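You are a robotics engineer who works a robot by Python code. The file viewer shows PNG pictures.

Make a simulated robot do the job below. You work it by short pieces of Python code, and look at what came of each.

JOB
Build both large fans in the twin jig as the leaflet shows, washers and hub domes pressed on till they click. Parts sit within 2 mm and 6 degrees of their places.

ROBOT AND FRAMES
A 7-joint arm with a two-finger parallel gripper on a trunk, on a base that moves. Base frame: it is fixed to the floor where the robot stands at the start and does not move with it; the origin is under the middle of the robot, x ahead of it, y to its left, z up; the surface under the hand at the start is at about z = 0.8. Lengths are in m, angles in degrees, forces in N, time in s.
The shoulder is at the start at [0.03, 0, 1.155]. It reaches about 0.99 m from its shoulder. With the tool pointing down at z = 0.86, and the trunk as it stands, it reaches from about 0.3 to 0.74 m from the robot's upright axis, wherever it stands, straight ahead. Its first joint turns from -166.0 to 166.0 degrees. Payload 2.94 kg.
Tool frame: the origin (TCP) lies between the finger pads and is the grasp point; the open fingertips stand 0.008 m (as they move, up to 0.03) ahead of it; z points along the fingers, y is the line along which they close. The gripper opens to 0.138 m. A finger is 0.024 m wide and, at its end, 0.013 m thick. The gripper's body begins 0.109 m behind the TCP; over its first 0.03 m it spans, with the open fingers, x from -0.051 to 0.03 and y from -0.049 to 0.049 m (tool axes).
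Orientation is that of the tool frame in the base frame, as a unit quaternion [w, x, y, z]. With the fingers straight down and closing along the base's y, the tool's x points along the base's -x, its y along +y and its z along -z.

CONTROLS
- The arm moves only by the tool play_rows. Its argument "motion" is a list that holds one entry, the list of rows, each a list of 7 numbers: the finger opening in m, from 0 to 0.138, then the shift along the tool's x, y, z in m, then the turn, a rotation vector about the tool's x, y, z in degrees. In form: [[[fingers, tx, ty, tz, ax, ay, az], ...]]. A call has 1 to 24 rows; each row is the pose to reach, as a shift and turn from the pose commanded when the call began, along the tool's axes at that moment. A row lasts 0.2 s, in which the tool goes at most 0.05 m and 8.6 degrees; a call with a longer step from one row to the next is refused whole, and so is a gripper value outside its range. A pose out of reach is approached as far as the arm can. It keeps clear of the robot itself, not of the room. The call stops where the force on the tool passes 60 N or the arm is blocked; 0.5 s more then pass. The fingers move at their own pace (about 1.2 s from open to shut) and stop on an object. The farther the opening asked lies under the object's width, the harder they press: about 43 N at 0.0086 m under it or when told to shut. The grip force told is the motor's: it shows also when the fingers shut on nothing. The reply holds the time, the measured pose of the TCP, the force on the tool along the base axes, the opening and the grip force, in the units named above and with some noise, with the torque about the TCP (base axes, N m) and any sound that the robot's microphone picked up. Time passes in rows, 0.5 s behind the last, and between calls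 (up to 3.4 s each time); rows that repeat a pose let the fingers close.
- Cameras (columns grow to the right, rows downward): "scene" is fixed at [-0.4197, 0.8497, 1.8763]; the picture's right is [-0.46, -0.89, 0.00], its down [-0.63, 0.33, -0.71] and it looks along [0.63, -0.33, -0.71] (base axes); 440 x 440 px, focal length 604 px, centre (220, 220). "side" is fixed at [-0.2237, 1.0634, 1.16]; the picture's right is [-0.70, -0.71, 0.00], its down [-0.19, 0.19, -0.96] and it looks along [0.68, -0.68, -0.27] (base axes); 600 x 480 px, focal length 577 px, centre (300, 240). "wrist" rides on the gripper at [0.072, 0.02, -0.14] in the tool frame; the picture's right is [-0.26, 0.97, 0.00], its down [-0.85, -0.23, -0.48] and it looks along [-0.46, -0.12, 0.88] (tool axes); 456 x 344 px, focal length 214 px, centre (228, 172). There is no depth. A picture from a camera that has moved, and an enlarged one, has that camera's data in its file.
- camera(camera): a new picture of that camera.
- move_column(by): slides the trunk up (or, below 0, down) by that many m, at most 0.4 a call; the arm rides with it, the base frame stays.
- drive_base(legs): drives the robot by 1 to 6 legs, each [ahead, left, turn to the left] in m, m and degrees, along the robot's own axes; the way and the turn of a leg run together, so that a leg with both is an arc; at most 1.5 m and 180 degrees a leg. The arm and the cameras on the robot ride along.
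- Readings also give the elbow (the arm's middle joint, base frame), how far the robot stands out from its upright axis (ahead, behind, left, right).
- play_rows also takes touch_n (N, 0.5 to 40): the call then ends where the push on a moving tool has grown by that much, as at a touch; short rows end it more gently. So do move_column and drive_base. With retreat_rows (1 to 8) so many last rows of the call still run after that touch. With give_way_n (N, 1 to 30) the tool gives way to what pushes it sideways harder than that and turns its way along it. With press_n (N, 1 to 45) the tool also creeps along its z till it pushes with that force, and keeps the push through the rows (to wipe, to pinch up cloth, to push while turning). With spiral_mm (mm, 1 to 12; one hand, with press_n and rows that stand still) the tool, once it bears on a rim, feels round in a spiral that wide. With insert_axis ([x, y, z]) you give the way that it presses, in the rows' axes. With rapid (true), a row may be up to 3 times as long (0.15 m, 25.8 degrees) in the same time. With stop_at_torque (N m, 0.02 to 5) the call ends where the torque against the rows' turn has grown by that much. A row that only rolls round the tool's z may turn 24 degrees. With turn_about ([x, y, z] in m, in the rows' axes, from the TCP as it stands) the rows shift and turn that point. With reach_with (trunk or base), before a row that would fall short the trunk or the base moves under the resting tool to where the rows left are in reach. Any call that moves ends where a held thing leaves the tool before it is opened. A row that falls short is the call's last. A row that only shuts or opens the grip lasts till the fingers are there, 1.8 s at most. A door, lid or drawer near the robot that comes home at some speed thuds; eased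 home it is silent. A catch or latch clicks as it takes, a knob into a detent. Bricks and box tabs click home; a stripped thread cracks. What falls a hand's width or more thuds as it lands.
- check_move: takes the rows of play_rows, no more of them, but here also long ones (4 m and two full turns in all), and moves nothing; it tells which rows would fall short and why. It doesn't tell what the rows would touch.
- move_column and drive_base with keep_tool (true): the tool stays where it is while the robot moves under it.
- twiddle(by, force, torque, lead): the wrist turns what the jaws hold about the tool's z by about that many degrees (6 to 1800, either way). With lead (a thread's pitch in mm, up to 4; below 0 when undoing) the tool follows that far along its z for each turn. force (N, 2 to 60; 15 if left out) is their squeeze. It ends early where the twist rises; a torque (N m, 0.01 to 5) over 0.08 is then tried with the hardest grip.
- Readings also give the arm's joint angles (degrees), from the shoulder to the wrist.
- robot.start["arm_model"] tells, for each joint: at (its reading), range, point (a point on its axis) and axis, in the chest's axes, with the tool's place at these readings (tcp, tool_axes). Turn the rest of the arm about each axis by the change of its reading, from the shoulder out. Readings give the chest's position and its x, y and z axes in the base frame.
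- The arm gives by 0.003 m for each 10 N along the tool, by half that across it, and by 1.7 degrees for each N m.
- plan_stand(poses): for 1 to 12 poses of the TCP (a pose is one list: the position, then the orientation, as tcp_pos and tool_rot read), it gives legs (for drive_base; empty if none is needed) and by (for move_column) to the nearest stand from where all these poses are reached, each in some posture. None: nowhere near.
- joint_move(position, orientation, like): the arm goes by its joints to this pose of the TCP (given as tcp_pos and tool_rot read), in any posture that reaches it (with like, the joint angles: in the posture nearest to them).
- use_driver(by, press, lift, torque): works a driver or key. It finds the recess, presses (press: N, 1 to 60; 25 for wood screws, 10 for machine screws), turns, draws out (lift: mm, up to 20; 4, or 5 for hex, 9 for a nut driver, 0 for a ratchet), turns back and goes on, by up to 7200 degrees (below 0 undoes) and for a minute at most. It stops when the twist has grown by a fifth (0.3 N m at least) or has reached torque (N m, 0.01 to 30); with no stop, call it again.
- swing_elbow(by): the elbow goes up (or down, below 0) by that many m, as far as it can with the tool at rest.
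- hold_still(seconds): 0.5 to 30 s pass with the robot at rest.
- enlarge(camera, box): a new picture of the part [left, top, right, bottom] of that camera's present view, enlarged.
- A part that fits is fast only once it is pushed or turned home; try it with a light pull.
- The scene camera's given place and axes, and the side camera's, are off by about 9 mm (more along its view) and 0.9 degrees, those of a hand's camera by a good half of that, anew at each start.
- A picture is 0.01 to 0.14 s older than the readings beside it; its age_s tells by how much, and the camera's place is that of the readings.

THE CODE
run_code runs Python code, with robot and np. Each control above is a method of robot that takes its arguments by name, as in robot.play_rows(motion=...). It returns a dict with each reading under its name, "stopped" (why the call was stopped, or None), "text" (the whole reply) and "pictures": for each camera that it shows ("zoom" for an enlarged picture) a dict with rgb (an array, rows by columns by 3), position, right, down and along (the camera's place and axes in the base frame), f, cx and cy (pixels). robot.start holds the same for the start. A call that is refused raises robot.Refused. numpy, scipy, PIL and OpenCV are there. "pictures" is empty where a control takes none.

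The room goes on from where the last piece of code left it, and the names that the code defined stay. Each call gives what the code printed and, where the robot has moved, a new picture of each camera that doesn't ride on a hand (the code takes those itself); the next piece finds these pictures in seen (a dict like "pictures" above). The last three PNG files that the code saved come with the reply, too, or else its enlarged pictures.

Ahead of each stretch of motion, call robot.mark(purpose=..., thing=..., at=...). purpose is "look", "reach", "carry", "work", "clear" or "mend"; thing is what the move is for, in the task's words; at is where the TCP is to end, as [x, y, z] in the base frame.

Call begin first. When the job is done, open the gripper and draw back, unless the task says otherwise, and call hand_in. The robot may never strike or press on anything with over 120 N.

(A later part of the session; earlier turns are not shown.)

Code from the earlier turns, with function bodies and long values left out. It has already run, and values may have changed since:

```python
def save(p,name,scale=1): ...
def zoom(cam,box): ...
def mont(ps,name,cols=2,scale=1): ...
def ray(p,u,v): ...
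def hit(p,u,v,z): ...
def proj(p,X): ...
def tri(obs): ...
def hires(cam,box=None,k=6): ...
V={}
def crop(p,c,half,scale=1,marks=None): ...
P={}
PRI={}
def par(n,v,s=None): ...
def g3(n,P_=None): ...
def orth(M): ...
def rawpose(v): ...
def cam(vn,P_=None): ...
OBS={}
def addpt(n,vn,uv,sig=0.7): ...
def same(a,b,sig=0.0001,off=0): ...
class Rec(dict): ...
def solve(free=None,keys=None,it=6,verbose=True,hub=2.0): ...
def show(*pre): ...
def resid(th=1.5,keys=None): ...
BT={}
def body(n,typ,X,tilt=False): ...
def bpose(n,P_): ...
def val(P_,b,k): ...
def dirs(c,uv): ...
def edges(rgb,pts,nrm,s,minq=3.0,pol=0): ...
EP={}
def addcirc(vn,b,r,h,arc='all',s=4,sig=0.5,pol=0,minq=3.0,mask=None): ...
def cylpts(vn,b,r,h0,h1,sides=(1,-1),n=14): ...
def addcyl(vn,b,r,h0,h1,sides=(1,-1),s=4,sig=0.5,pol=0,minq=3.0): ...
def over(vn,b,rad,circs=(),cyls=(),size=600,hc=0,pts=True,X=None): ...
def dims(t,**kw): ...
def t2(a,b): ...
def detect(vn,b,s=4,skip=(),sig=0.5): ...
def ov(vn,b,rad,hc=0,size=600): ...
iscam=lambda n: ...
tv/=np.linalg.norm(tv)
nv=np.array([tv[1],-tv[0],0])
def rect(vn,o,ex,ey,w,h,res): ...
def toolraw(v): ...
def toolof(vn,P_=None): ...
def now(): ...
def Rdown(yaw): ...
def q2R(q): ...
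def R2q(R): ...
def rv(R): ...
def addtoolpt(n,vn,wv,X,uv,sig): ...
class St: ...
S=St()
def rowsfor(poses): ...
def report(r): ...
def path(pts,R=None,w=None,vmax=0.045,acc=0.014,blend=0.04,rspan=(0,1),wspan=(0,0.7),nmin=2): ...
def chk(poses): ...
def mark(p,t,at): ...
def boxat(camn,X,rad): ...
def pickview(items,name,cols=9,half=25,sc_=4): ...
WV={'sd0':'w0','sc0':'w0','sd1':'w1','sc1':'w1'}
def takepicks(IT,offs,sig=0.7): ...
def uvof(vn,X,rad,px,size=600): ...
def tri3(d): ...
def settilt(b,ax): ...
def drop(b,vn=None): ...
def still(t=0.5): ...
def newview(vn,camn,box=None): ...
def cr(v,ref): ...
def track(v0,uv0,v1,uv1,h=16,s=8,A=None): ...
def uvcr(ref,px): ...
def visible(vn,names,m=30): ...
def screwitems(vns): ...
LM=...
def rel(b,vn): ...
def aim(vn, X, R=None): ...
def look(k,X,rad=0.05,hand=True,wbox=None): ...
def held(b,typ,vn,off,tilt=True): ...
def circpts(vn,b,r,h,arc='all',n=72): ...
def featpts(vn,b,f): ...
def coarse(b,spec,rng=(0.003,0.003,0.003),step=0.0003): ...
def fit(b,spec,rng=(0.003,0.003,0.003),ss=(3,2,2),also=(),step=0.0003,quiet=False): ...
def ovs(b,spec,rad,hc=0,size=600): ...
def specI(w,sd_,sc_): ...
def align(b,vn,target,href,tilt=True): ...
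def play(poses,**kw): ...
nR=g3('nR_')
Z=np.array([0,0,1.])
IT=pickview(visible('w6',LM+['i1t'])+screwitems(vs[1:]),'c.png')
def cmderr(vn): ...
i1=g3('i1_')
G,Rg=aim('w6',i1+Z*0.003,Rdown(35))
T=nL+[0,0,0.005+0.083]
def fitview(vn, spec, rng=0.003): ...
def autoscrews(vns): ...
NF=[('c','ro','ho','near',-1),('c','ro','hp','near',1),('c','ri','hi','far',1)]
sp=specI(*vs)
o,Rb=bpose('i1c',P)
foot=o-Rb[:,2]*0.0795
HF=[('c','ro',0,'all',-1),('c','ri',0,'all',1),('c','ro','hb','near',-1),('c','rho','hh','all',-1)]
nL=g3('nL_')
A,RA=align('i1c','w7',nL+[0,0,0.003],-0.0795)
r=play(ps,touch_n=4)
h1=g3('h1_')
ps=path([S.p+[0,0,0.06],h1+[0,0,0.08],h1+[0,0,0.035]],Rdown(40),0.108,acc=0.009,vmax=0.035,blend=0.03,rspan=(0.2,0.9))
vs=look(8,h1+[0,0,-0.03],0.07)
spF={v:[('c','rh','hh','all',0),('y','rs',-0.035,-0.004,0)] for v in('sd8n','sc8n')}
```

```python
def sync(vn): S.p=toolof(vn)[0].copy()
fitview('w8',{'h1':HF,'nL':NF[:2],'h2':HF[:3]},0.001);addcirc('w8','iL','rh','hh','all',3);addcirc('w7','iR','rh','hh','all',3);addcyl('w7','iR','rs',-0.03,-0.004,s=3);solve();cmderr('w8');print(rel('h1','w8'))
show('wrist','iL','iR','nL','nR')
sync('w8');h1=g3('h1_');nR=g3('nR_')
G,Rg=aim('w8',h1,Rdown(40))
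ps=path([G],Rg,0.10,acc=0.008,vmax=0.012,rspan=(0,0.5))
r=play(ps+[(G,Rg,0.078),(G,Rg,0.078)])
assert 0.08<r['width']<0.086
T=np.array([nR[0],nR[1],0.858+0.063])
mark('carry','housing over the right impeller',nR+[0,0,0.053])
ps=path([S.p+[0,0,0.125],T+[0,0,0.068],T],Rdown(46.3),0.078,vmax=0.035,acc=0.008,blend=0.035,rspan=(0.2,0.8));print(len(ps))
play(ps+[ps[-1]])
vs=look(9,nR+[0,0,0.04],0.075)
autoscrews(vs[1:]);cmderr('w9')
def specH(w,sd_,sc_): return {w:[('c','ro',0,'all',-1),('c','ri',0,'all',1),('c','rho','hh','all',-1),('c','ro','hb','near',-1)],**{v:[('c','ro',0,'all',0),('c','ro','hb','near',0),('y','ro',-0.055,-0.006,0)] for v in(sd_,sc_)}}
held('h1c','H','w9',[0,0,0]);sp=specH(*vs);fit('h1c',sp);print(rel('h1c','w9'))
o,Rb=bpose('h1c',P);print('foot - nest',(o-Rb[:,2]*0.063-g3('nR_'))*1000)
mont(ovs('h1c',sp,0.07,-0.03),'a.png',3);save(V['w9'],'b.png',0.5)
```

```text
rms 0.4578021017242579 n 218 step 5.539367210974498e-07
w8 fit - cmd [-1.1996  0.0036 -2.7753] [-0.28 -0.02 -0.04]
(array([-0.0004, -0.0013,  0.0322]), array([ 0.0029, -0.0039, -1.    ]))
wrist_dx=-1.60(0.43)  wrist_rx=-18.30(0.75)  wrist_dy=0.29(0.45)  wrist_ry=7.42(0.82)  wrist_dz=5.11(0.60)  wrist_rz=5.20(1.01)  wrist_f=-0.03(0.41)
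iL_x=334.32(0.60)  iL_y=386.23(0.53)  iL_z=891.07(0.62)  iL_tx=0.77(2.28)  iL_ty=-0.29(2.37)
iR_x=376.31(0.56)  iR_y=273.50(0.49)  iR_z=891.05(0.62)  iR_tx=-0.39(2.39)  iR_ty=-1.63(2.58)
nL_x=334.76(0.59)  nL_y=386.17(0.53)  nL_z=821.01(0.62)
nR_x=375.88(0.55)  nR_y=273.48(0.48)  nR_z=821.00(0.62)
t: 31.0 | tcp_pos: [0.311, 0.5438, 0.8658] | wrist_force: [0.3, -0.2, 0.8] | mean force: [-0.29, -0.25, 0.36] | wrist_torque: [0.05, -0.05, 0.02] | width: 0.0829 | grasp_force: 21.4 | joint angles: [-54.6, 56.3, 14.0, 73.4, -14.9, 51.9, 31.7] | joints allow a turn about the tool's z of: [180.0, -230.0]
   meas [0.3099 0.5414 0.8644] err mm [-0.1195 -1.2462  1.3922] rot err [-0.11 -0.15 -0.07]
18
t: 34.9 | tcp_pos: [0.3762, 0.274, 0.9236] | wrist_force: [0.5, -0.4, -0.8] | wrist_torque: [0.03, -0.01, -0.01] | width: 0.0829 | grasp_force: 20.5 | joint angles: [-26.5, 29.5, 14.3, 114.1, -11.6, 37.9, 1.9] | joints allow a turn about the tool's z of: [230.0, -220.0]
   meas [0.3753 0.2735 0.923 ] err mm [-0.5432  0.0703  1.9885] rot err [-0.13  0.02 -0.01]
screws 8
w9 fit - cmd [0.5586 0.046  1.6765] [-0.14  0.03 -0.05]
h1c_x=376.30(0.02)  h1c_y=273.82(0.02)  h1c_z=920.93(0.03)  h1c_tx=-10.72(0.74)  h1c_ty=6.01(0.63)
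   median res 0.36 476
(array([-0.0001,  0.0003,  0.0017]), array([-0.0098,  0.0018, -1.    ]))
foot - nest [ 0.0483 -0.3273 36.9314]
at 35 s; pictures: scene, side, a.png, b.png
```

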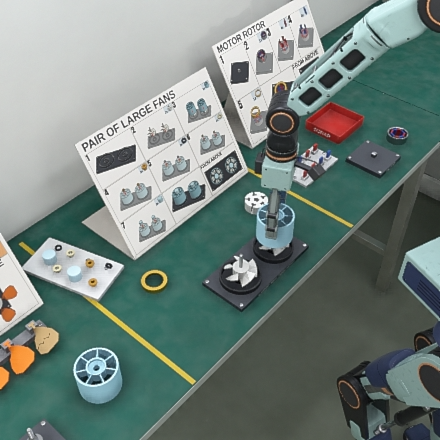

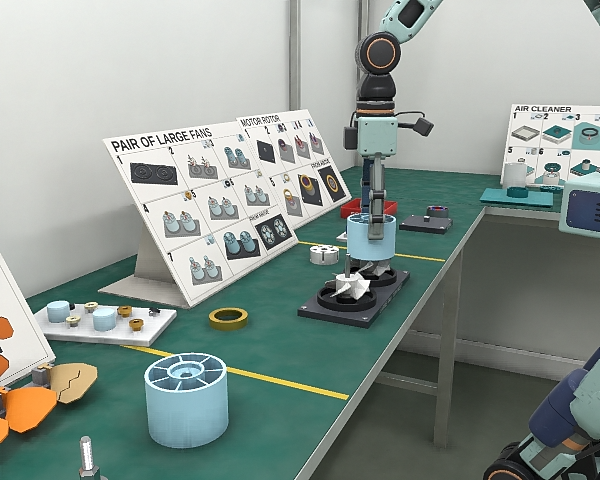

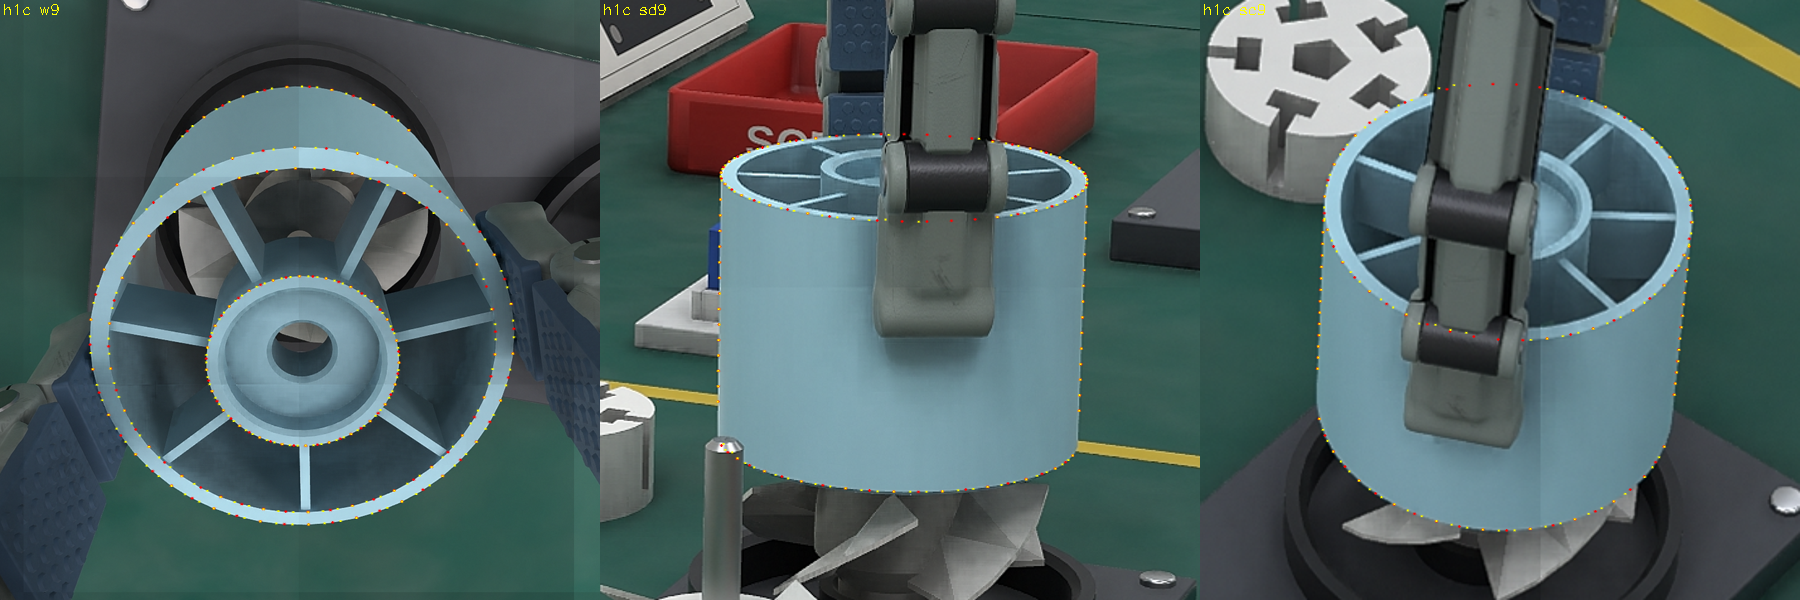

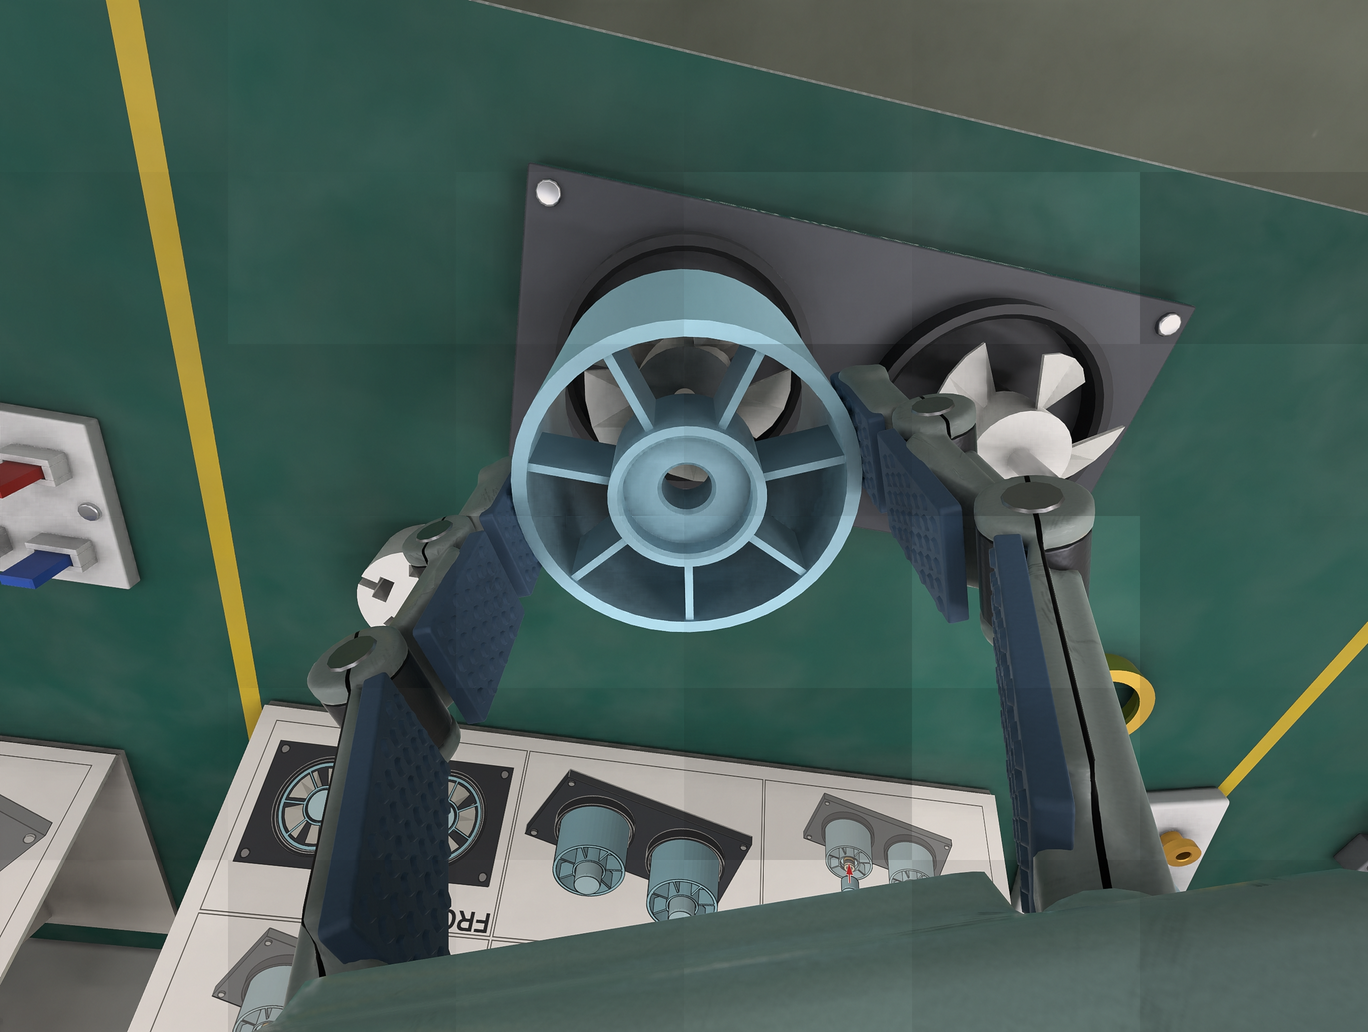

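```python
fitview('w9',{'nL':NF[:2],'nR':NF[:2],'iL':[('c','rh','hh',[(-100,100)],0)]},0.0006);fit('h1c',sp,None,also=('w9_',));cmderr('w9');print(rel('h1c','w9'))
sync('w9')
tg=g3('nR_');tg[:2]=0.3*tg[:2]+0.7*g3('iR_')[:2]
A,RA=align('h1c','w9',tg,-0.063)
ps=[(A+Z*d,RA,0.078) for d in (0.033,0.028,0.023,0.018,0.013,0.008,0.004,0.001,-0.002,-0.005,-0.0075,-0.009,-0.010,-0.011)]
r=play(ps,touch_n=6)
print('went down',(toolof('w9')[0]-S.mp)[2])
vs=look(10,nR+[0,0,0.03],0.075)
autoscrews(vs[1:]);cmderr('w10')
held('hR','H','w10',[0,0,0.0017]);sp=specH(*vs)
for v in vs: sp[v]=[f for f in sp[v] if f[2]!='hb']
fit('hR',sp);print(rel('hR','w10'));print((g3('hR_')-g3('nR_'))*1000)
mont(ovs('hR',sp,0.07,-0.01),'a.png',3)
```

```text
h1c_x=376.41(0.04)  h1c_y=273.66(0.05)  h1c_z=920.84(0.05)  h1c_tx=-10.68(0.83)  h1c_ty=6.12(0.71)
   median res 0.26 477
w9 fit - cmd [ 0.6583 -0.1207  1.5913] [-0.16  0.03 -0.06]
(array([-0.0001,  0.0003,  0.0018]), array([-0.0096,  0.0013, -1.    ]))
t: 37.9 | tcp_pos: [0.3763, 0.2728, 0.8768] | wrist_force: [-0.9, -0.5, 2.7] | wrist_torque: [0.05, 0.09, -0.03] | width: 0.0829 | grasp_force: 20.7 | joint angles: [-27.8, 34.8, 12.4, 115.1, -13.5, 30.9, 3.3] | joints allow a turn about the tool's z of: [230.0, -220.0]
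   meas [0.3772 0.2723 0.8769] err mm [ 0.9257 -0.8213  2.1961] rot err [-0.22  0.01 -0.15]
went down 0.04564144237189005
screws 8
w10 fit - cmd [ 0.2232 -0.6397  2.2107] [-0.2  -0.   -0.12]
hR_x=376.49(0.02)  hR_y=272.92(0.02)  hR_z=875.01(0.04)  hR_tx=1.08(1.19)  hR_ty=-2.48(1.08)
   median res 0.5 393
(array([-0.0002,  0.0003,  0.002 ]), array([-0.0069,  0.0015, -1.    ]))
[ 0.6165 -0.5567 54.0116]
at 38 s; pictures: scene, side, a.png
```

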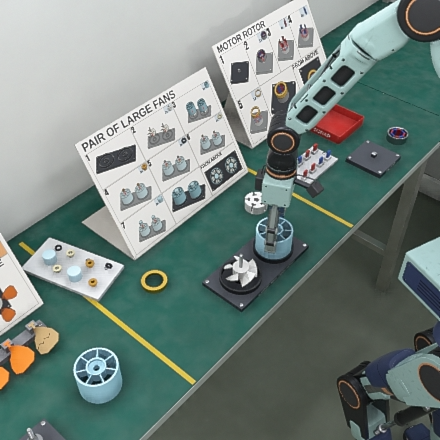

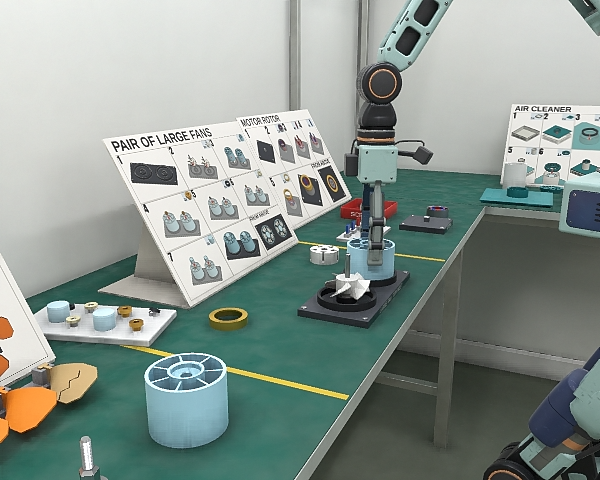

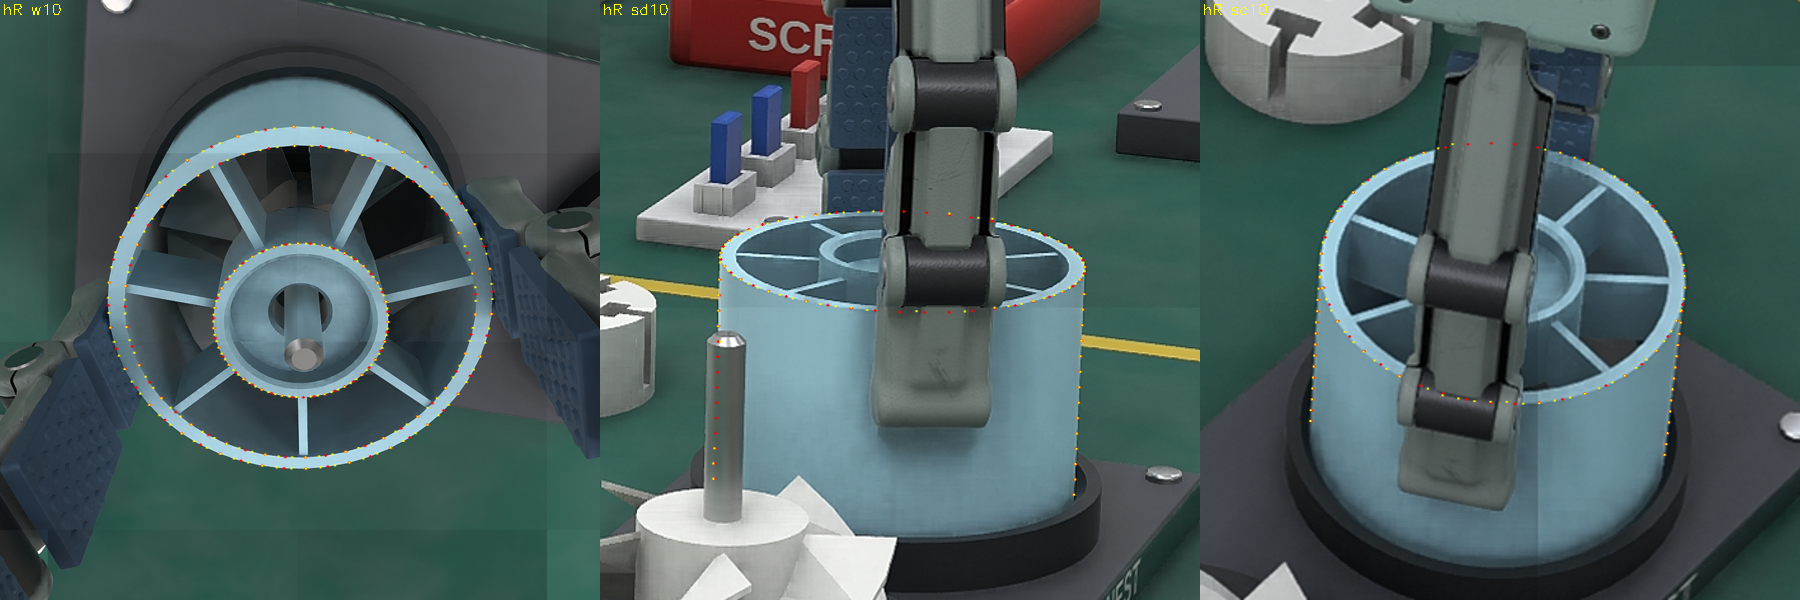

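```python
dims('I',rt=2.7,ht=0,hc=-1.4)
dims('H',rp=16.3,hp=0.8,rpc=17.3,rb=6.3,hbc=-6.5,rbc=7.3,hf=-5.5,hbb=-13)
for s in(4,3,2):
    for vn,b in(('w6','i1'),('w7','iR'),('w3','i2b'),('w2','i2b')):
        addcirc(vn,b,'rt','ht','all',s,minq=1.5);addcirc(vn,b,'rs','hc','all',s,minq=1.5)
    for vn,b in(('w8','h1'),('w7','h1'),('w9','h1c'),('sc0','h2'),('sd0','h2')):
        addcirc(vn,b,'rp','hp','far',s,pol=1,minq=1.5);addcirc(vn,b,'rb','hbc','far',s,pol=1,minq=1.5);addcirc(vn,b,'rbc','hf','far' if vn=='sd0' else 'all',s,minq=1);addcirc(vn,b,'rpc','hh','all',s,minq=1)
        if vn in('w8','w9','sc0'): addcirc(vn,b,'rb','hbb',[(130,230)],s+2,pol=1)
    solve(free=lambda n:n in('I.rt','I.ht','I.hc','H.rp','H.hp','H.rpc','H.rb','H.hbc','H.rbc','H.hf','H.hbb'))
show('I.','H.')
HC=[('rp','hp','far'),('rb','hbc','far'),('rbc','hf'),('rpc','hh'),('rb','hbb','far')]
ims=[over('w8','h1',0.022,HC),over('w7','h1',0.03,HC),over('sd0','h2',0.022,HC),over('w6','i1',0.008,[('rt','ht'),('rs','hc')]),over('w7','iR',0.008,[('rt','ht'),('rs','hc')]),over('w10','iR',0.015,[('rt','ht'),('rs','hc')],[('rs',-0.02,-0.003)])]
mont(ims,'a.png',3)
csc,csd=cam('sc0'),cam('sd0')
for n,t,a,b in [('b1','B',(278.5,845),(408.5,964)),('b2','B',(269.5,788),(375.5,924.5)),('r1','R',(327,795),(464,927)),('r2','R',(175,742),(206,916)),('a1','W',(171.5,804),(219.5,954)),('a2','W',(211.5,758),(273,914)),('d1','D',(223,813),(312,937)),('d2','D',(147.5,762),(174,912))]:
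    X,e=t2(a,b);print(n,X,e,X@nv,X@tv);body(n,t,X,n=='r1')
dims('B',ro=10,hf=-5,ri=4.5,rs=6,hb=-13);dims('R',ro=8.5,hb=-5,ri=4.3);dims('W',ro=10,hb=-4,ri=4.3,rp=6,hp=-12);dims('D',rt=14.8,ro=16,hc=-2.5,hb=-24)
ims=[]
for vn in('sc0','sd0','w6'):
    ims+=[over(vn,'b2',0.02,[('ro',0),('ro','hf','near'),('ri',0),('rs','hb','near')],size=360),over(vn,'r1',0.02,[('ro',0)],size=360),over(vn,'r2',0.02,[('ro',0),('ro','hb','near')],size=360),over(vn,'a2',0.02,[('ro',0),('ro','hb','near'),('rp','hp','near')],size=360),over(vn,'d2',0.03,[('rt',0),('ro','hc','near'),('ro','hb','near')],size=360)]
mont(ims,'b.png',5)
```

```text
rms 1.1940549528383755 n 11 step 2.5941022774566132e-05
rms 1.0219326614799011 n 11 step 2.1776154968929676e-05
rms 0.9185308477788021 n 11 step 2.184056365059508e-05
I.rs=4.00(0.01)  I.rh=18.00(0.02)  I.hh=-40.03(0.14)  I.rf=12.06(0.03)  I.hb=-78.60(0.16)  I.rt=2.51(0.01)  I.ht=0.05(0.03)  I.hc=-1.51(0.03)
H.ro=41.98(0.05)  H.ri=38.37(0.04)  H.hb=-63.00(0.08)  H.rho=19.03(0.03)  H.rhi=17.50(0.00)  H.hh=2.01(0.03)  H.rb=6.57(0.03)  H.hf=-5.47(0.03)  H.rp=15.73(0.03)  H.hp=0.98(0.04)  H.rpc=16.75(0.01)  H.hbc=-6.18(0.07)  H.rbc=6.82(0.02)  H.hbb=-16.95(0.09)
b1 [0.4743 0.6832 0.8246] [0.00022633392520239075, 0.00022633392520259024] 0.6817510681269747 0.47638103204832827
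b2 [0.5305 0.6694 0.8243] [9.8199751842372e-06, 9.819975183998944e-06] 0.7296855681897596 0.4440149941990935
r1 [0.5081 0.6327 0.8186] [0.00024947363551418284, 0.00024947363551416533] 0.6959456053054024 0.41738250308473224
r2 [0.6186 0.7169 0.8171] [0.0005732775137956711, 0.0005732775137954994] 0.8288047862926972 0.45802081954681534
a1 [0.5521 0.7398 0.8233] [0.00028952941607265307, 0.0002895294160724737] 0.7743045513533681 0.50253057731795
a2 [0.5824 0.698  0.8232] [0.00017081403568752358, 0.00017081403568757812] 0.7882674212501496 0.45278086890476177
d1 [0.515  0.7101 0.8343] [0.0002827094043992236, 0.0002827094043990876] 0.7292049300912301 0.4875927871647459
d2 [0.5908 0.7438 0.8351] [0.0003330185817264158, 0.0003330185817263865] 0.8119995636675954 0.4929384951856281
at 38 s; pictures: a.png, b.png
```

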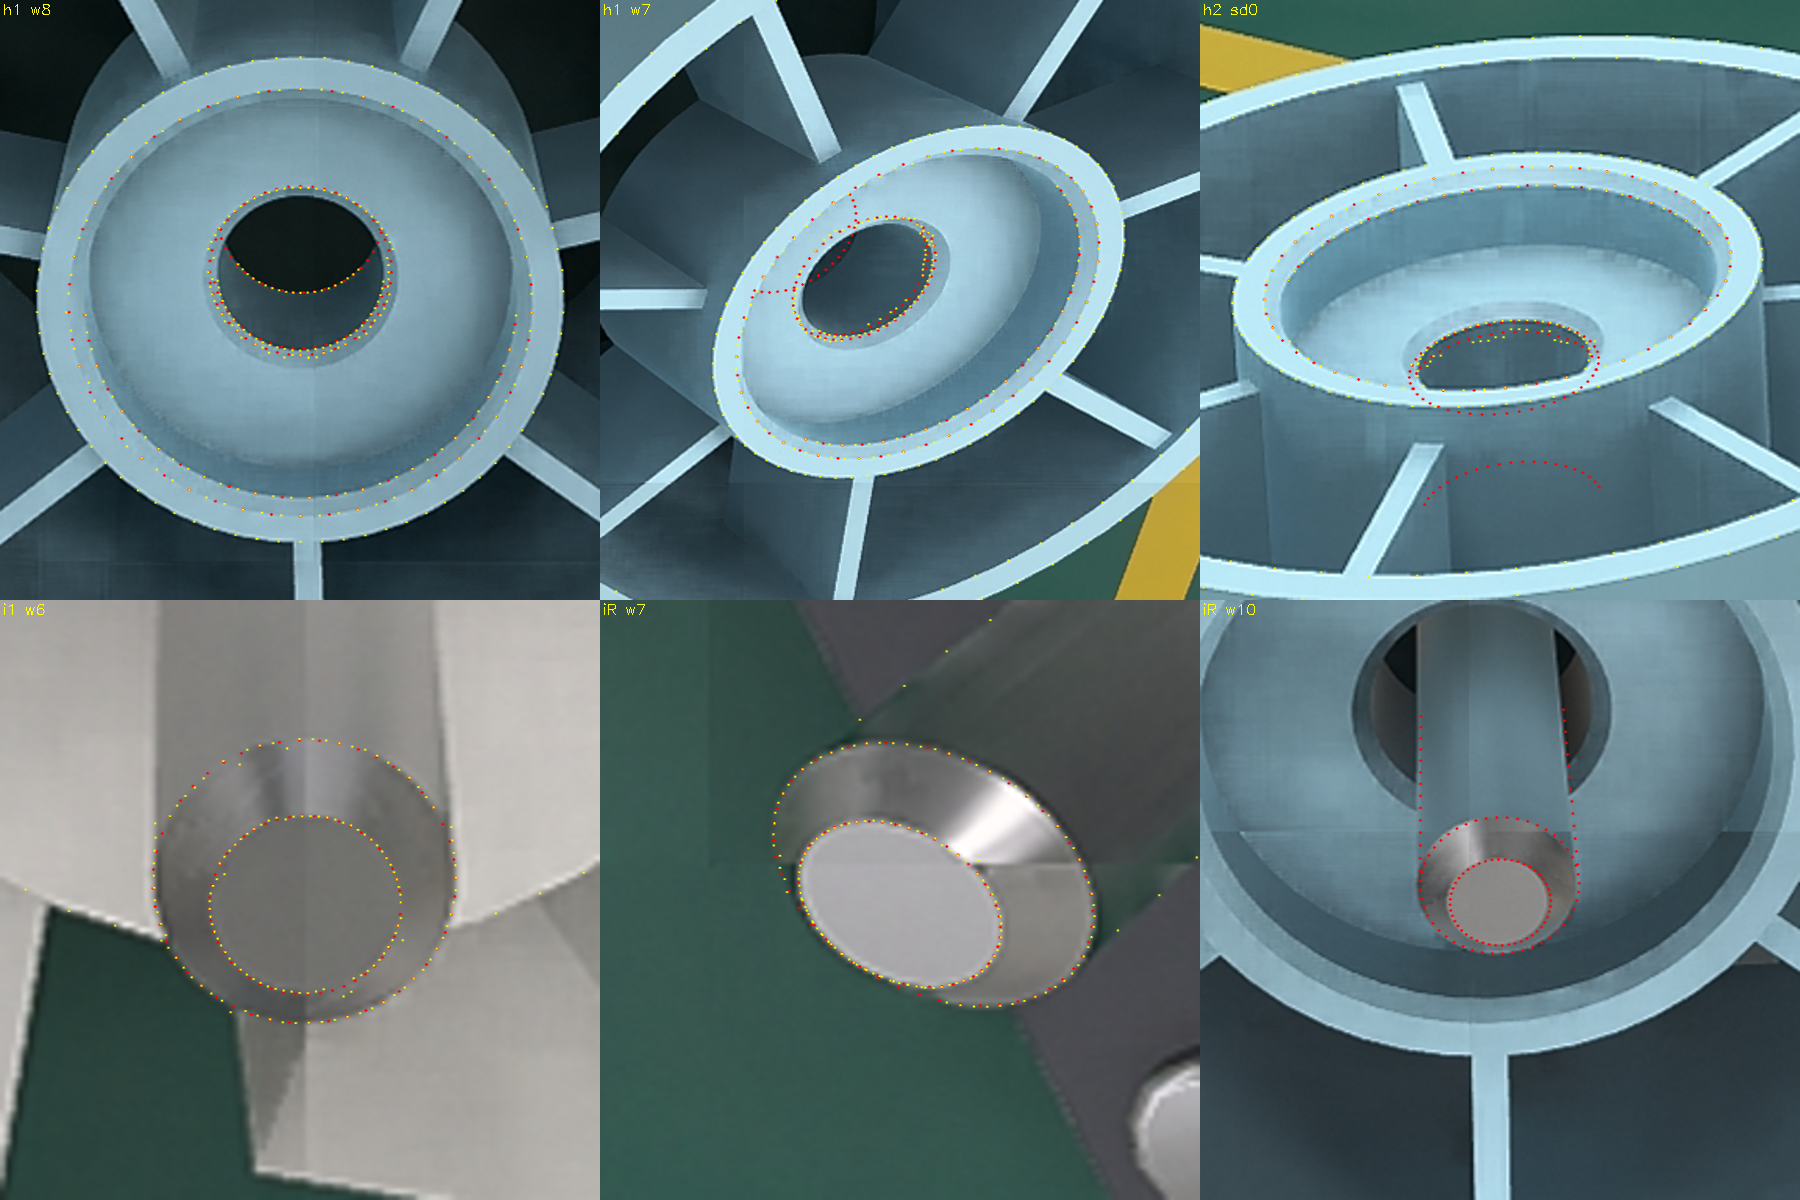

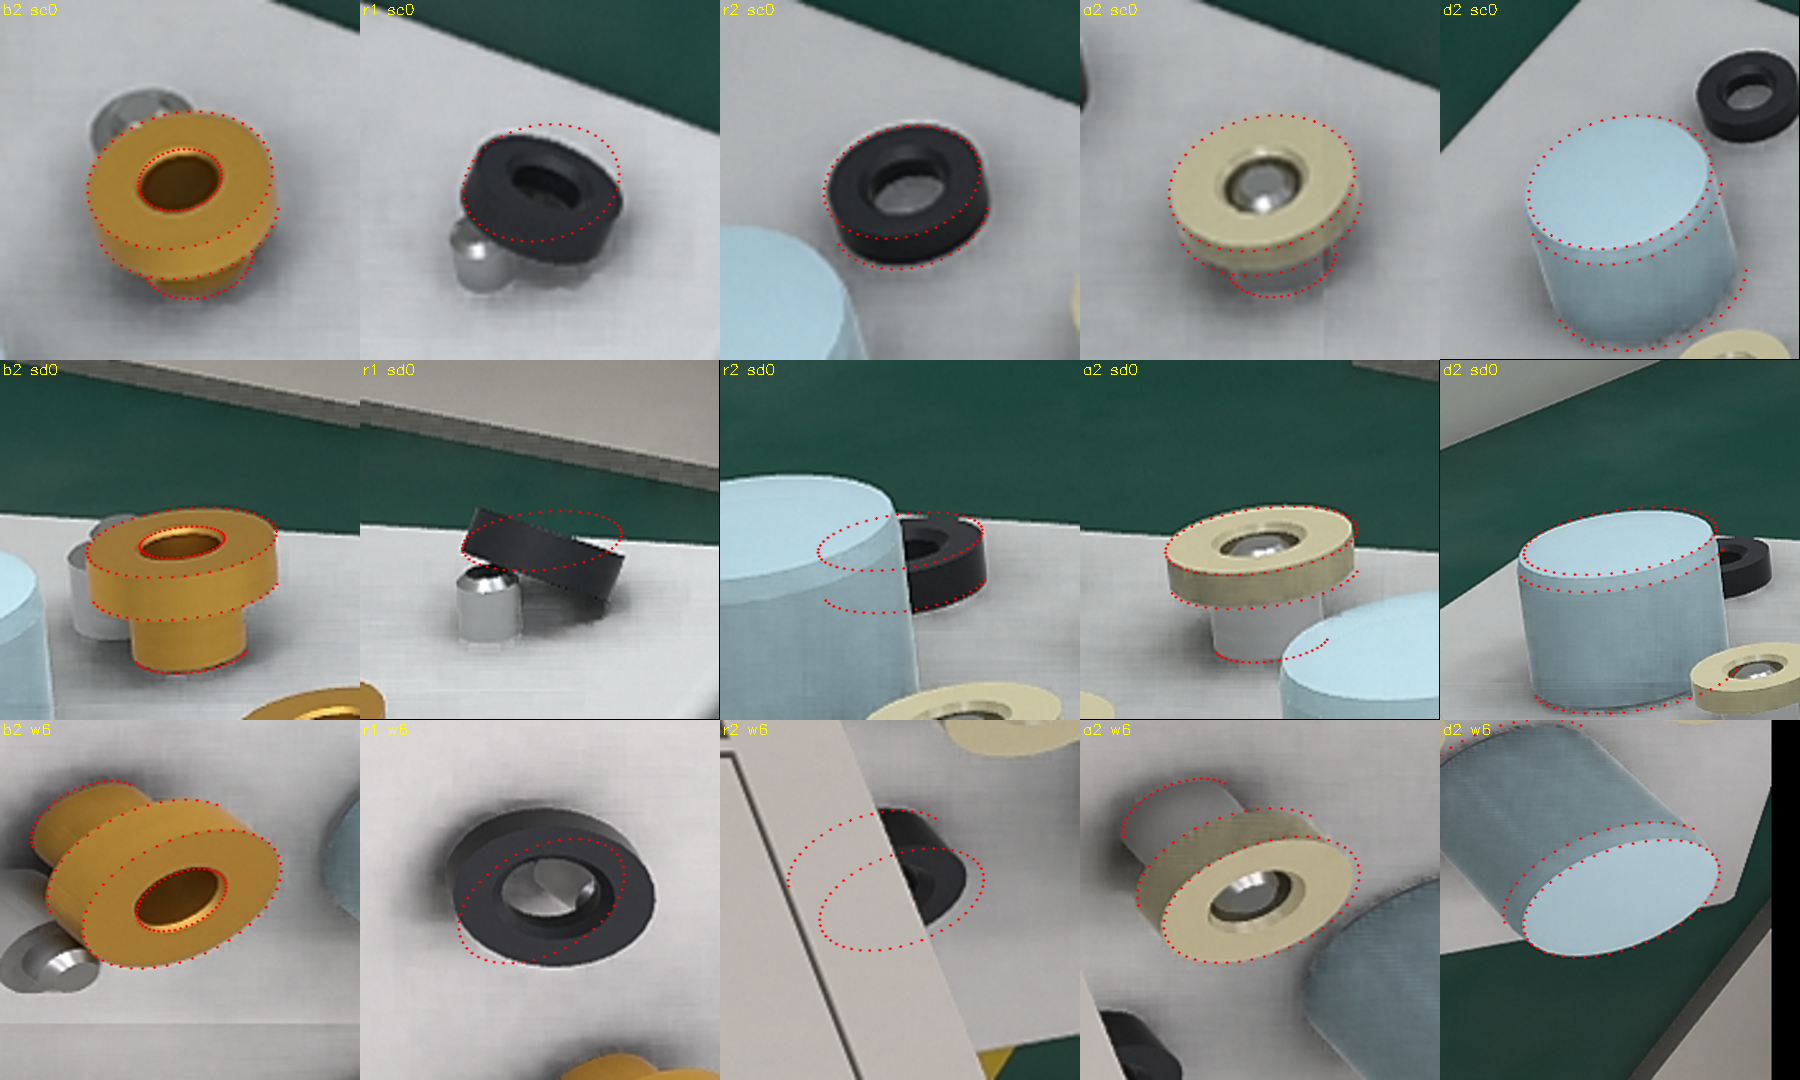

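```python
dims('H',rb=6.3,hbc=-5,rbc=7.3,hf=-4)
for s in(3,2):
    for vn,b in(('w8','h1'),('w7','h1'),('w9','h1c'),('sc0','h2'),('sd0','h2')):
        addcirc(vn,b,'rb','hbc','far',s,pol=1,minq=1.5);addcirc(vn,b,'rbc','hf','far' if vn=='sd0' else 'all',s,minq=1)
        OBS.pop(('c',b,'rb','hbb',vn),None);EP.pop(('c',b,'rb','hbb',vn),None)
    solve(free=lambda n:n in('H.rb','H.hbc','H.rbc','H.hf'))
dims('D',rt=14.6,ro=15.4,hc=-2.5,hb=-23.5);dims('R',ro=8.2,hb=-5,ri=4.3,hi=-1);dims('W',ro=9.7,hb=-4,ri=4.2,hi=-1,rp=6,hp=-12);dims('B',ri=4.3,hi=-0.5)
SF={'B':[('c','ro',0,'all',0),('c','ro','hf','near',0),('c','ri','hi','far',1),('c','rs','hb',[(-50,50)],0)],'R':[('c','ro',0,'far',1),('c','ro','hb','near',1)],'W':[('c','ro',0,'all',0),('c','ro','hb','near',0),('c','ri','hi','far',1)],'D':[('c','rt',0,'all',-1),('c','ro','hc','near',-1),('y','ro',-0.021,-0.005,0),('c','ro','hb','near',0)]}
settilt('r1',np.array([-0.1,-0.42,0.9])/np.linalg.norm([-0.1,-0.42,0.9]));P['r1_z']+=0.001
SP={}
for b,vs_ in dict(b1=('sc0','sd0','w8','w9'),b2=('sc0','sd0','w6','w8'),r1=('sc0','w6','w8'),r2=('sc0',),a1=('sc0','sd0','w6'),a2=('sc0','sd0','w6'),d1=('sc0','sd0','w8'),d2=('sc0','sd0','w6')).items():
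    SP[b]={v:SF[BT[b]] for v in vs_}
SP['r1']['sd0']=[('y','ro',-0.0045,-0.0005,1)]
SP['r2']['sd0']=[('c','ro',0,[(100,170)],1),('c','ro','hb',[(15,80)],1)]
for b in SP: fit(b,SP[b],(0.001,0.001,0.001) if b[0]!='r' else (0.002,0.002,0.002),also=(BT[b]+'.',) if b!='r1' else (),step=0.0002,quiet=True)
solve()
for b in SP: fit(b,SP[b],None,also=(BT[b]+'.',))
show('H.','B.','R.','W.','D.')
ax=bpose('r1',P)[1][:,2];print(ax,np.degrees(np.arccos(ax[2])),np.degrees(np.arctan2(ax[1],ax[0])))
mont(sum([ovs(b,SP[b],0.025 if b[0]=='d' else 0.016,-0.005,300) for b in SP],[]),'a.png',6)
TIPF=[('c','rt','ht','all',0),('c','rs','hc',[(-130,130)],0),('y','rs',-0.018,-0.004,0)]
body('sR','I',g3('iR_'));same('sR_z','iR_z',0.00005);fit('sR',{'w10':TIPF},(0.001,0.001,0),step=0.0001)
drop('hR');body('hR','H',g3('hR_'));P.pop('hR_tx');P.pop('hR_ty');same('hR_z','iR_z',0.00005,-0.016);fit('hR',{'w10':HF[:2]+HF[3:]},None);print((g3('sR_')-g3('hR_'))*1000)
```

```text
rms 0.4736783159389726 n 4 step 6.533783454078463e-07
rms 0.4088477947798199 n 4 step 4.2272552150727615e-07
rms 0.4914327235900068 n 292 step 3.119837453243414e-05
b1_x=474.85(0.04)  b1_y=683.07(0.03)  b1_z=824.12(0.03)
   median res 0.19 591
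b2_x=530.69(0.03)  b2_y=669.51(0.03)  b2_z=824.13(0.02)
   median res 0.18 605
r1_x=506.85(0.05)  r1_y=632.09(0.05)  r1_z=819.67(0.05)  r1_tx=554.11(10.82)  r1_ty=62.09(9.23)
   median res 0.26 216
r2_x=619.90(0.14)  r2_y=716.40(0.07)  r2_z=815.99(0.08)
   median res 0.19 86
a1_x=552.25(0.04)  a1_y=739.80(0.03)  a1_z=823.15(0.03)
   median res 0.17 382
a2_x=582.99(0.04)  a2_y=697.87(0.03)  a2_z=823.14(0.03)
   median res 0.17 401
d1_x=515.71(0.05)  d1_y=710.52(0.02)  d1_z=834.62(0.04)
   median res 0.39 470
d2_x=591.12(0.04)  d2_y=744.42(0.03)  d2_z=834.66(0.03)
   median res 0.35 469
H.ro=41.98(0.04)  H.ri=38.39(0.04)  H.hb=-63.00(0.07)  H.rho=19.02(0.02)  H.rhi=17.50(0.00)  H.hh=2.01(0.02)  H.rb=6.24(0.03)  H.hf=-3.98(0.03)  H.rp=15.73(0.03)  H.hp=0.98(0.05)  H.rpc=16.75(0.02)  H.hbc=-5.02(0.05)  H.rbc=7.25(0.02)  H.hbb=-16.95(0.09)
B.ro=9.96(0.02)  B.hf=-5.04(0.03)  B.ri=4.22(0.06)  B.rs=5.86(0.09)  B.hb=-12.65(0.07)  B.hi=-0.54(0.05)
R.ro=8.42(0.02)  R.hb=-4.94(0.05)  R.ri=4.30(0.00)  R.hi=-1.00(0.00)
W.ro=9.78(0.03)  W.hb=-4.01(0.03)  W.ri=4.15(0.07)  W.rp=6.00(0.00)  W.hp=-12.00(0.00)  W.hi=-0.79(0.05)
D.rt=14.78(0.03)  D.ro=15.38(0.02)  D.hc=-2.56(0.03)  D.hb=-23.45(0.04)
[ 0.0589 -0.5258  0.8485] 31.946885942186874 -83.60661217837118
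sR_x=376.29(0.03)  sR_y=273.47(0.02)  sR_z=891.07(0.05)
   median res 0.21 151
hR_x=376.40(0.02)  hR_y=273.06(0.02)  hR_z=875.09(0.04)
   median res 0.24 215
[-0.1109  0.4061 15.9736]
at 38 s; pictures: a.png
```

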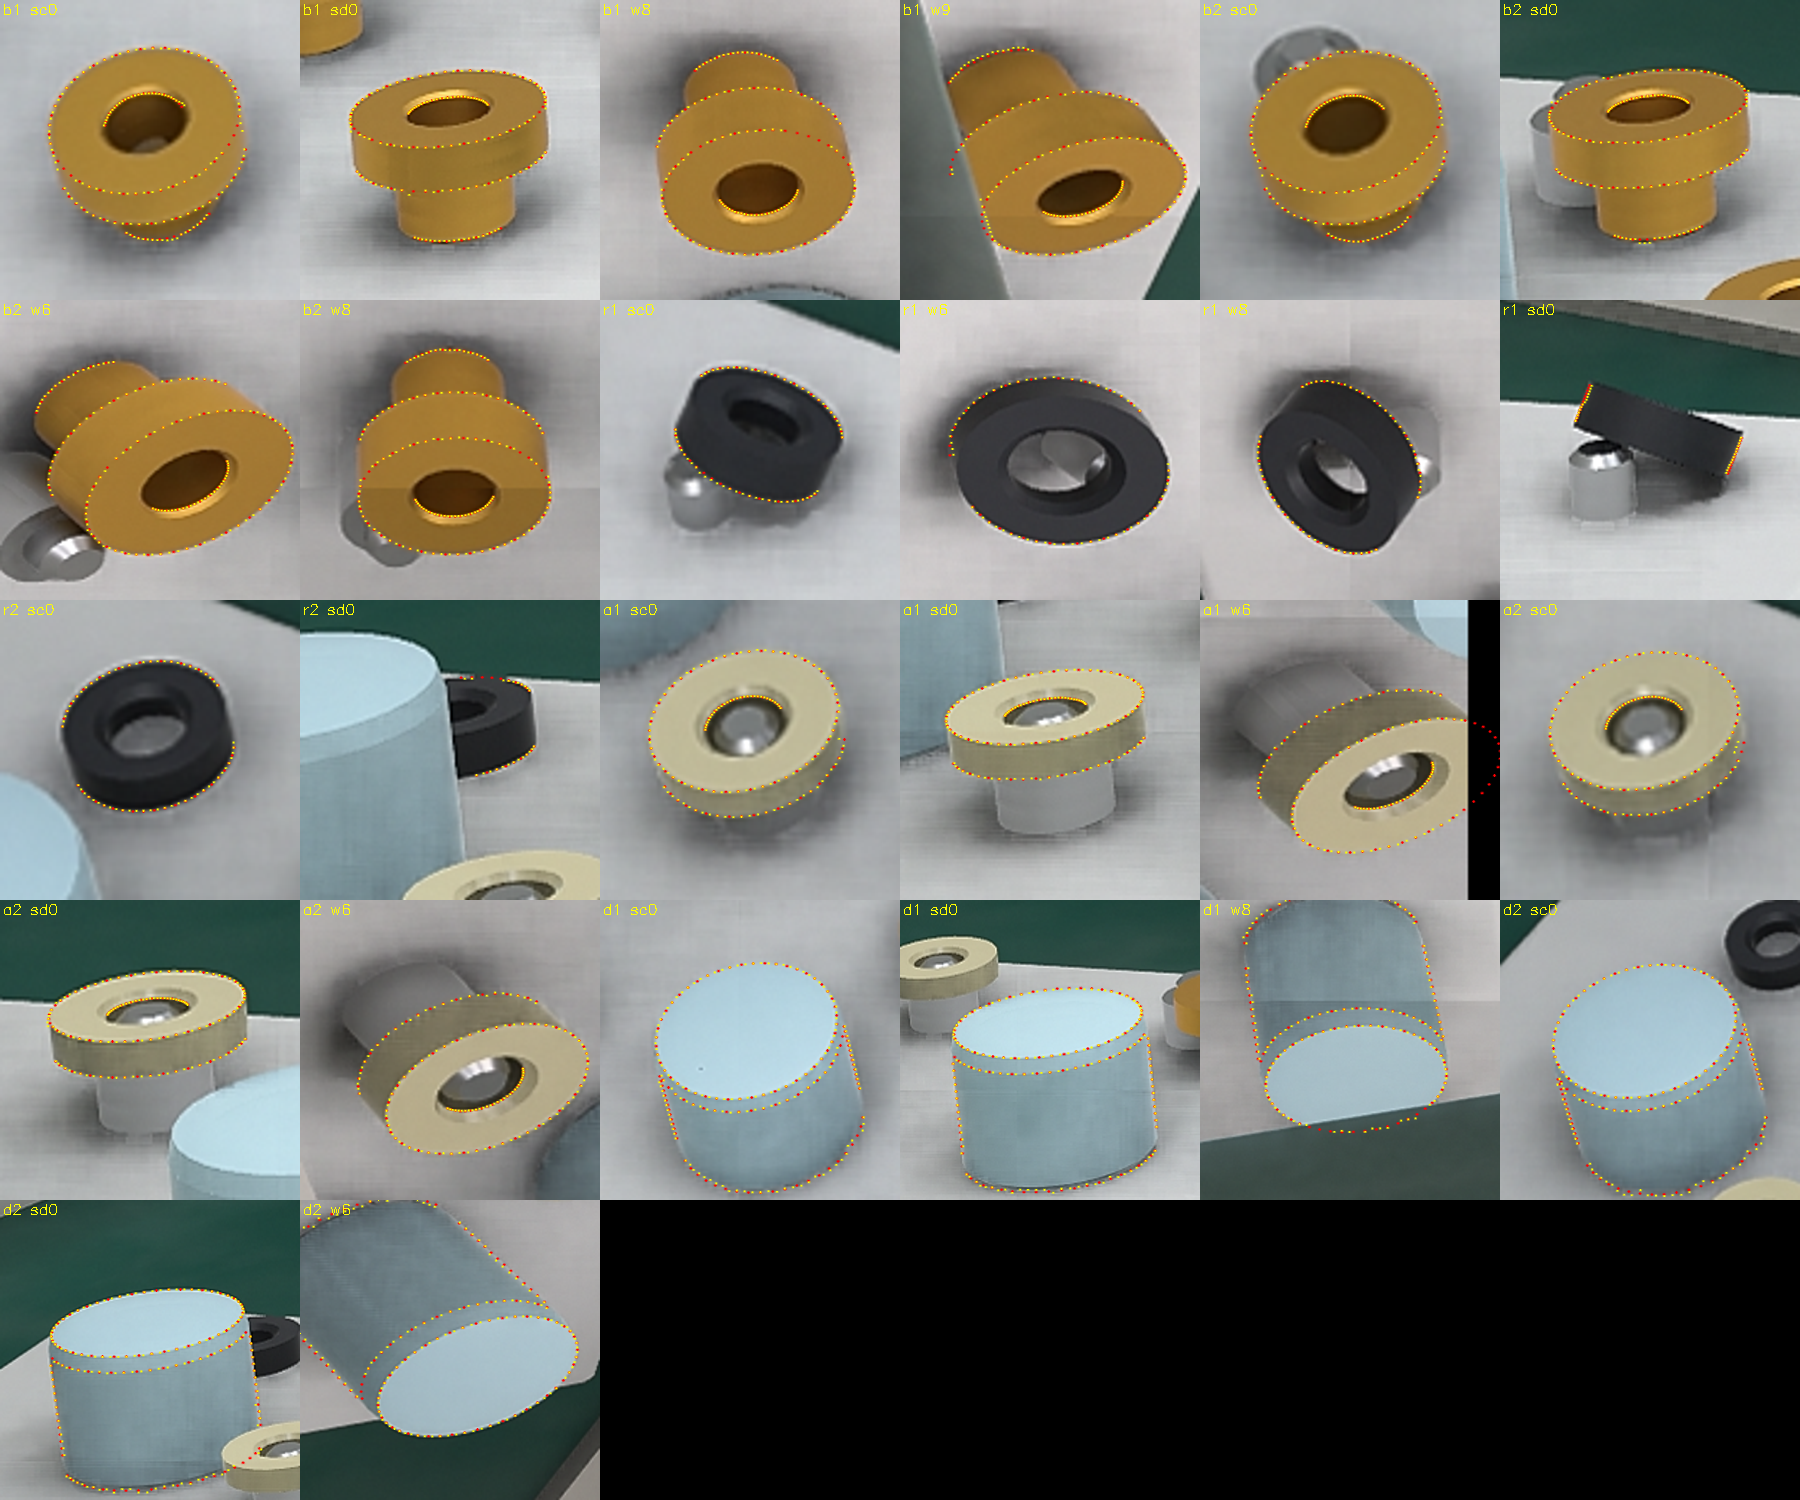

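```python
csc,csd=cam('sc0'),cam('sd0')
tv=g3('nL_')-g3('nR_');tv[2]=0;tv/=np.linalg.norm(tv);nv=np.array([tv[1],-tv[0],0]);HB=np.degrees(np.arctan2(nv[1],nv[0]));print(HB)
B_=lambda X:np.array([X@nv,X@tv,X[2]])
print('chest',t2((1222,755),(1692,545)),t2((1197,833),(1678,690)))
print('knee',t2((1048,1180),(1522,1440)),'thigh',t2((1100,1125),(1590,1285)))
for n in('l1TL','l1BL','l1BR','t1','t3','h2','nL','nR','b1','b2','r1','r2','a1','a2','d1','d2'): print(n,B_(g3(n+'_')))
X,e=t2((129,910),(168,1074));print('leaf0 BR',B_(X),e)
X,e=t2((246,666),(293,872));print('leaf1 foot',B_(X),e)
X,e=t2((1158,876),(1340,1345));print('leg',B_(X),e)
print('edge',B_(hit(csc,2*600,2*1143,0.799)),'wall',B_(hit(csc,2*150,2*642,0.799)))
poses=[list(g3(b+'_')+Z*0.026)+R2q(Rdown(y)) for b,y in(('r2',-15),('d2',20),('a1',20),('h2',40),('b1',20))]+[list(g3(b+'_')+Z*0.08)+R2q(Rdown(20)) for b in('nL','nR')]
print(robot.plan_stand(poses=[[float(x) for x in p] for p in poses])['text'])
for d in (0.70,0.72,0.73,0.74,0.75):
    print(d,chk([(np.array([d,0.05,0.97]),Rdown(-30),0.03),(np.array([d,0.05,0.84]),Rdown(-30),0.03)]))
for d in (0.33,0.30):
    print(d,chk([(np.array([d,-0.12,0.97]),Rdown(0),0.03),(np.array([d,-0.12,0.87]),Rdown(0),0.03)]))
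print(S.r['text'])
```

```text
20.03282124807545
chest (array([0.1006, 0.159 , 1.0059]), [0.0007375090095273843, 0.0007375090095274829]) (array([0.0985, 0.1606, 0.931 ]), [5.20765305744169e-05, 5.207653057422599e-05])
knee (array([0.1186, 0.1876, 0.4752]), [0.004437993389209006, 0.004437993389208947]) thigh (array([0.0966, 0.1727, 0.5827]), [0.004254140616632115, 0.004254140616632007])
l1TL [0.8217 0.3623 1.0641]
l1BL [0.6708 0.3622 0.8047]
l1BR [ 0.6732 -0.0577  0.8047]
t1 [ 0.3507 -0.0732  0.7992]
t3 [0.3507 0.4994 0.7992]
h2 [0.4868 0.6272 0.8631]
nL [0.4468 0.2481 0.821 ]
nR [0.4468 0.1281 0.821 ]
b1 [0.6801 0.4791 0.8241]
b2 [0.7279 0.4472 0.8241]
r1 [0.6927 0.4202 0.8197]
r2 [0.8278 0.4607 0.816 ]
a1 [0.7723 0.5059 0.8231]
a2 [0.7868 0.4559 0.8231]
d1 [0.7279 0.4909 0.8346]
d2 [0.8104 0.4969 0.8347]
leaf0 BR [0.7287 0.5818 0.8048] [0.0004708776353997606, 0.00047087763539964194]
leaf1 foot [0.8648 0.3617 0.8009] [0.00013418598913797654, 0.00013418598913796732]
leg [ 0.3951 -0.609  -0.0092] [0.0006752848885045459, 0.0006752848885045099]
edge [0.3451 0.4939 0.799 ] wall [0.9497 0.3953 0.799 ]
legs: [[0.15, 0.45, 0.0]]
by: -0.3
0.7 every row is in reach
0.72 every row is in reach
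0.73 every row is in reach
0.74 would fall short: row 1 (row 1: the arm is stretched; short by 0.004 m and 1.0 degrees; another posture of the arm reaches the last pose; with reach_with the robot looks for a place from which the rows are in reach)
0.75 would fall short: row 1, 2 (row 1: the arm is stretched; short by 0.016 m and 3.0 degrees; no clear posture reaches the last pose from here; it does with the base 0.1 m ahead and 0.0 to the left; it does with the tool turned by [4.0, -14.0, 0.0] degrees about the base axes; with reach_with the robot looks for a place from which the rows are in reach)
0.33 every row is in reach
0.3 every row is in reach
t: 37.9
tcp_pos: [0.3763, 0.2728, 0.8768]
tool_rot: [0.004, -0.393, 0.92, 0.002]
wrist_force: [-0.9, -0.5, 2.7]
wrist_torque: [0.05, 0.09, -0.03]
width: 0.0829
grasp_force: 20.7
joint angles: [-27.8, 34.8, 12.4, 115.1, -13.5, 30.9, 3.3]
elbow: [0.2315, 0.1117, 1.4316]
joints allow a turn about the tool's z of: [230.0, -220.0]
trunk travel left (down, up): [-0.375, 0.079]
robot x, y, heading: [-0.001, 0.0004, 0.1]
stands out: [0.431, 0.283, 0.327, 0.283]
chest position: [-0.0003, -0.0003, 1.1536]
chest axes: [[1.0, 0.0, 0.0002], [0.0, 1.0, 0.0001], [-0.0002, -0.0001, 1.0]]
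at 38 s; pictures: scene, side
```

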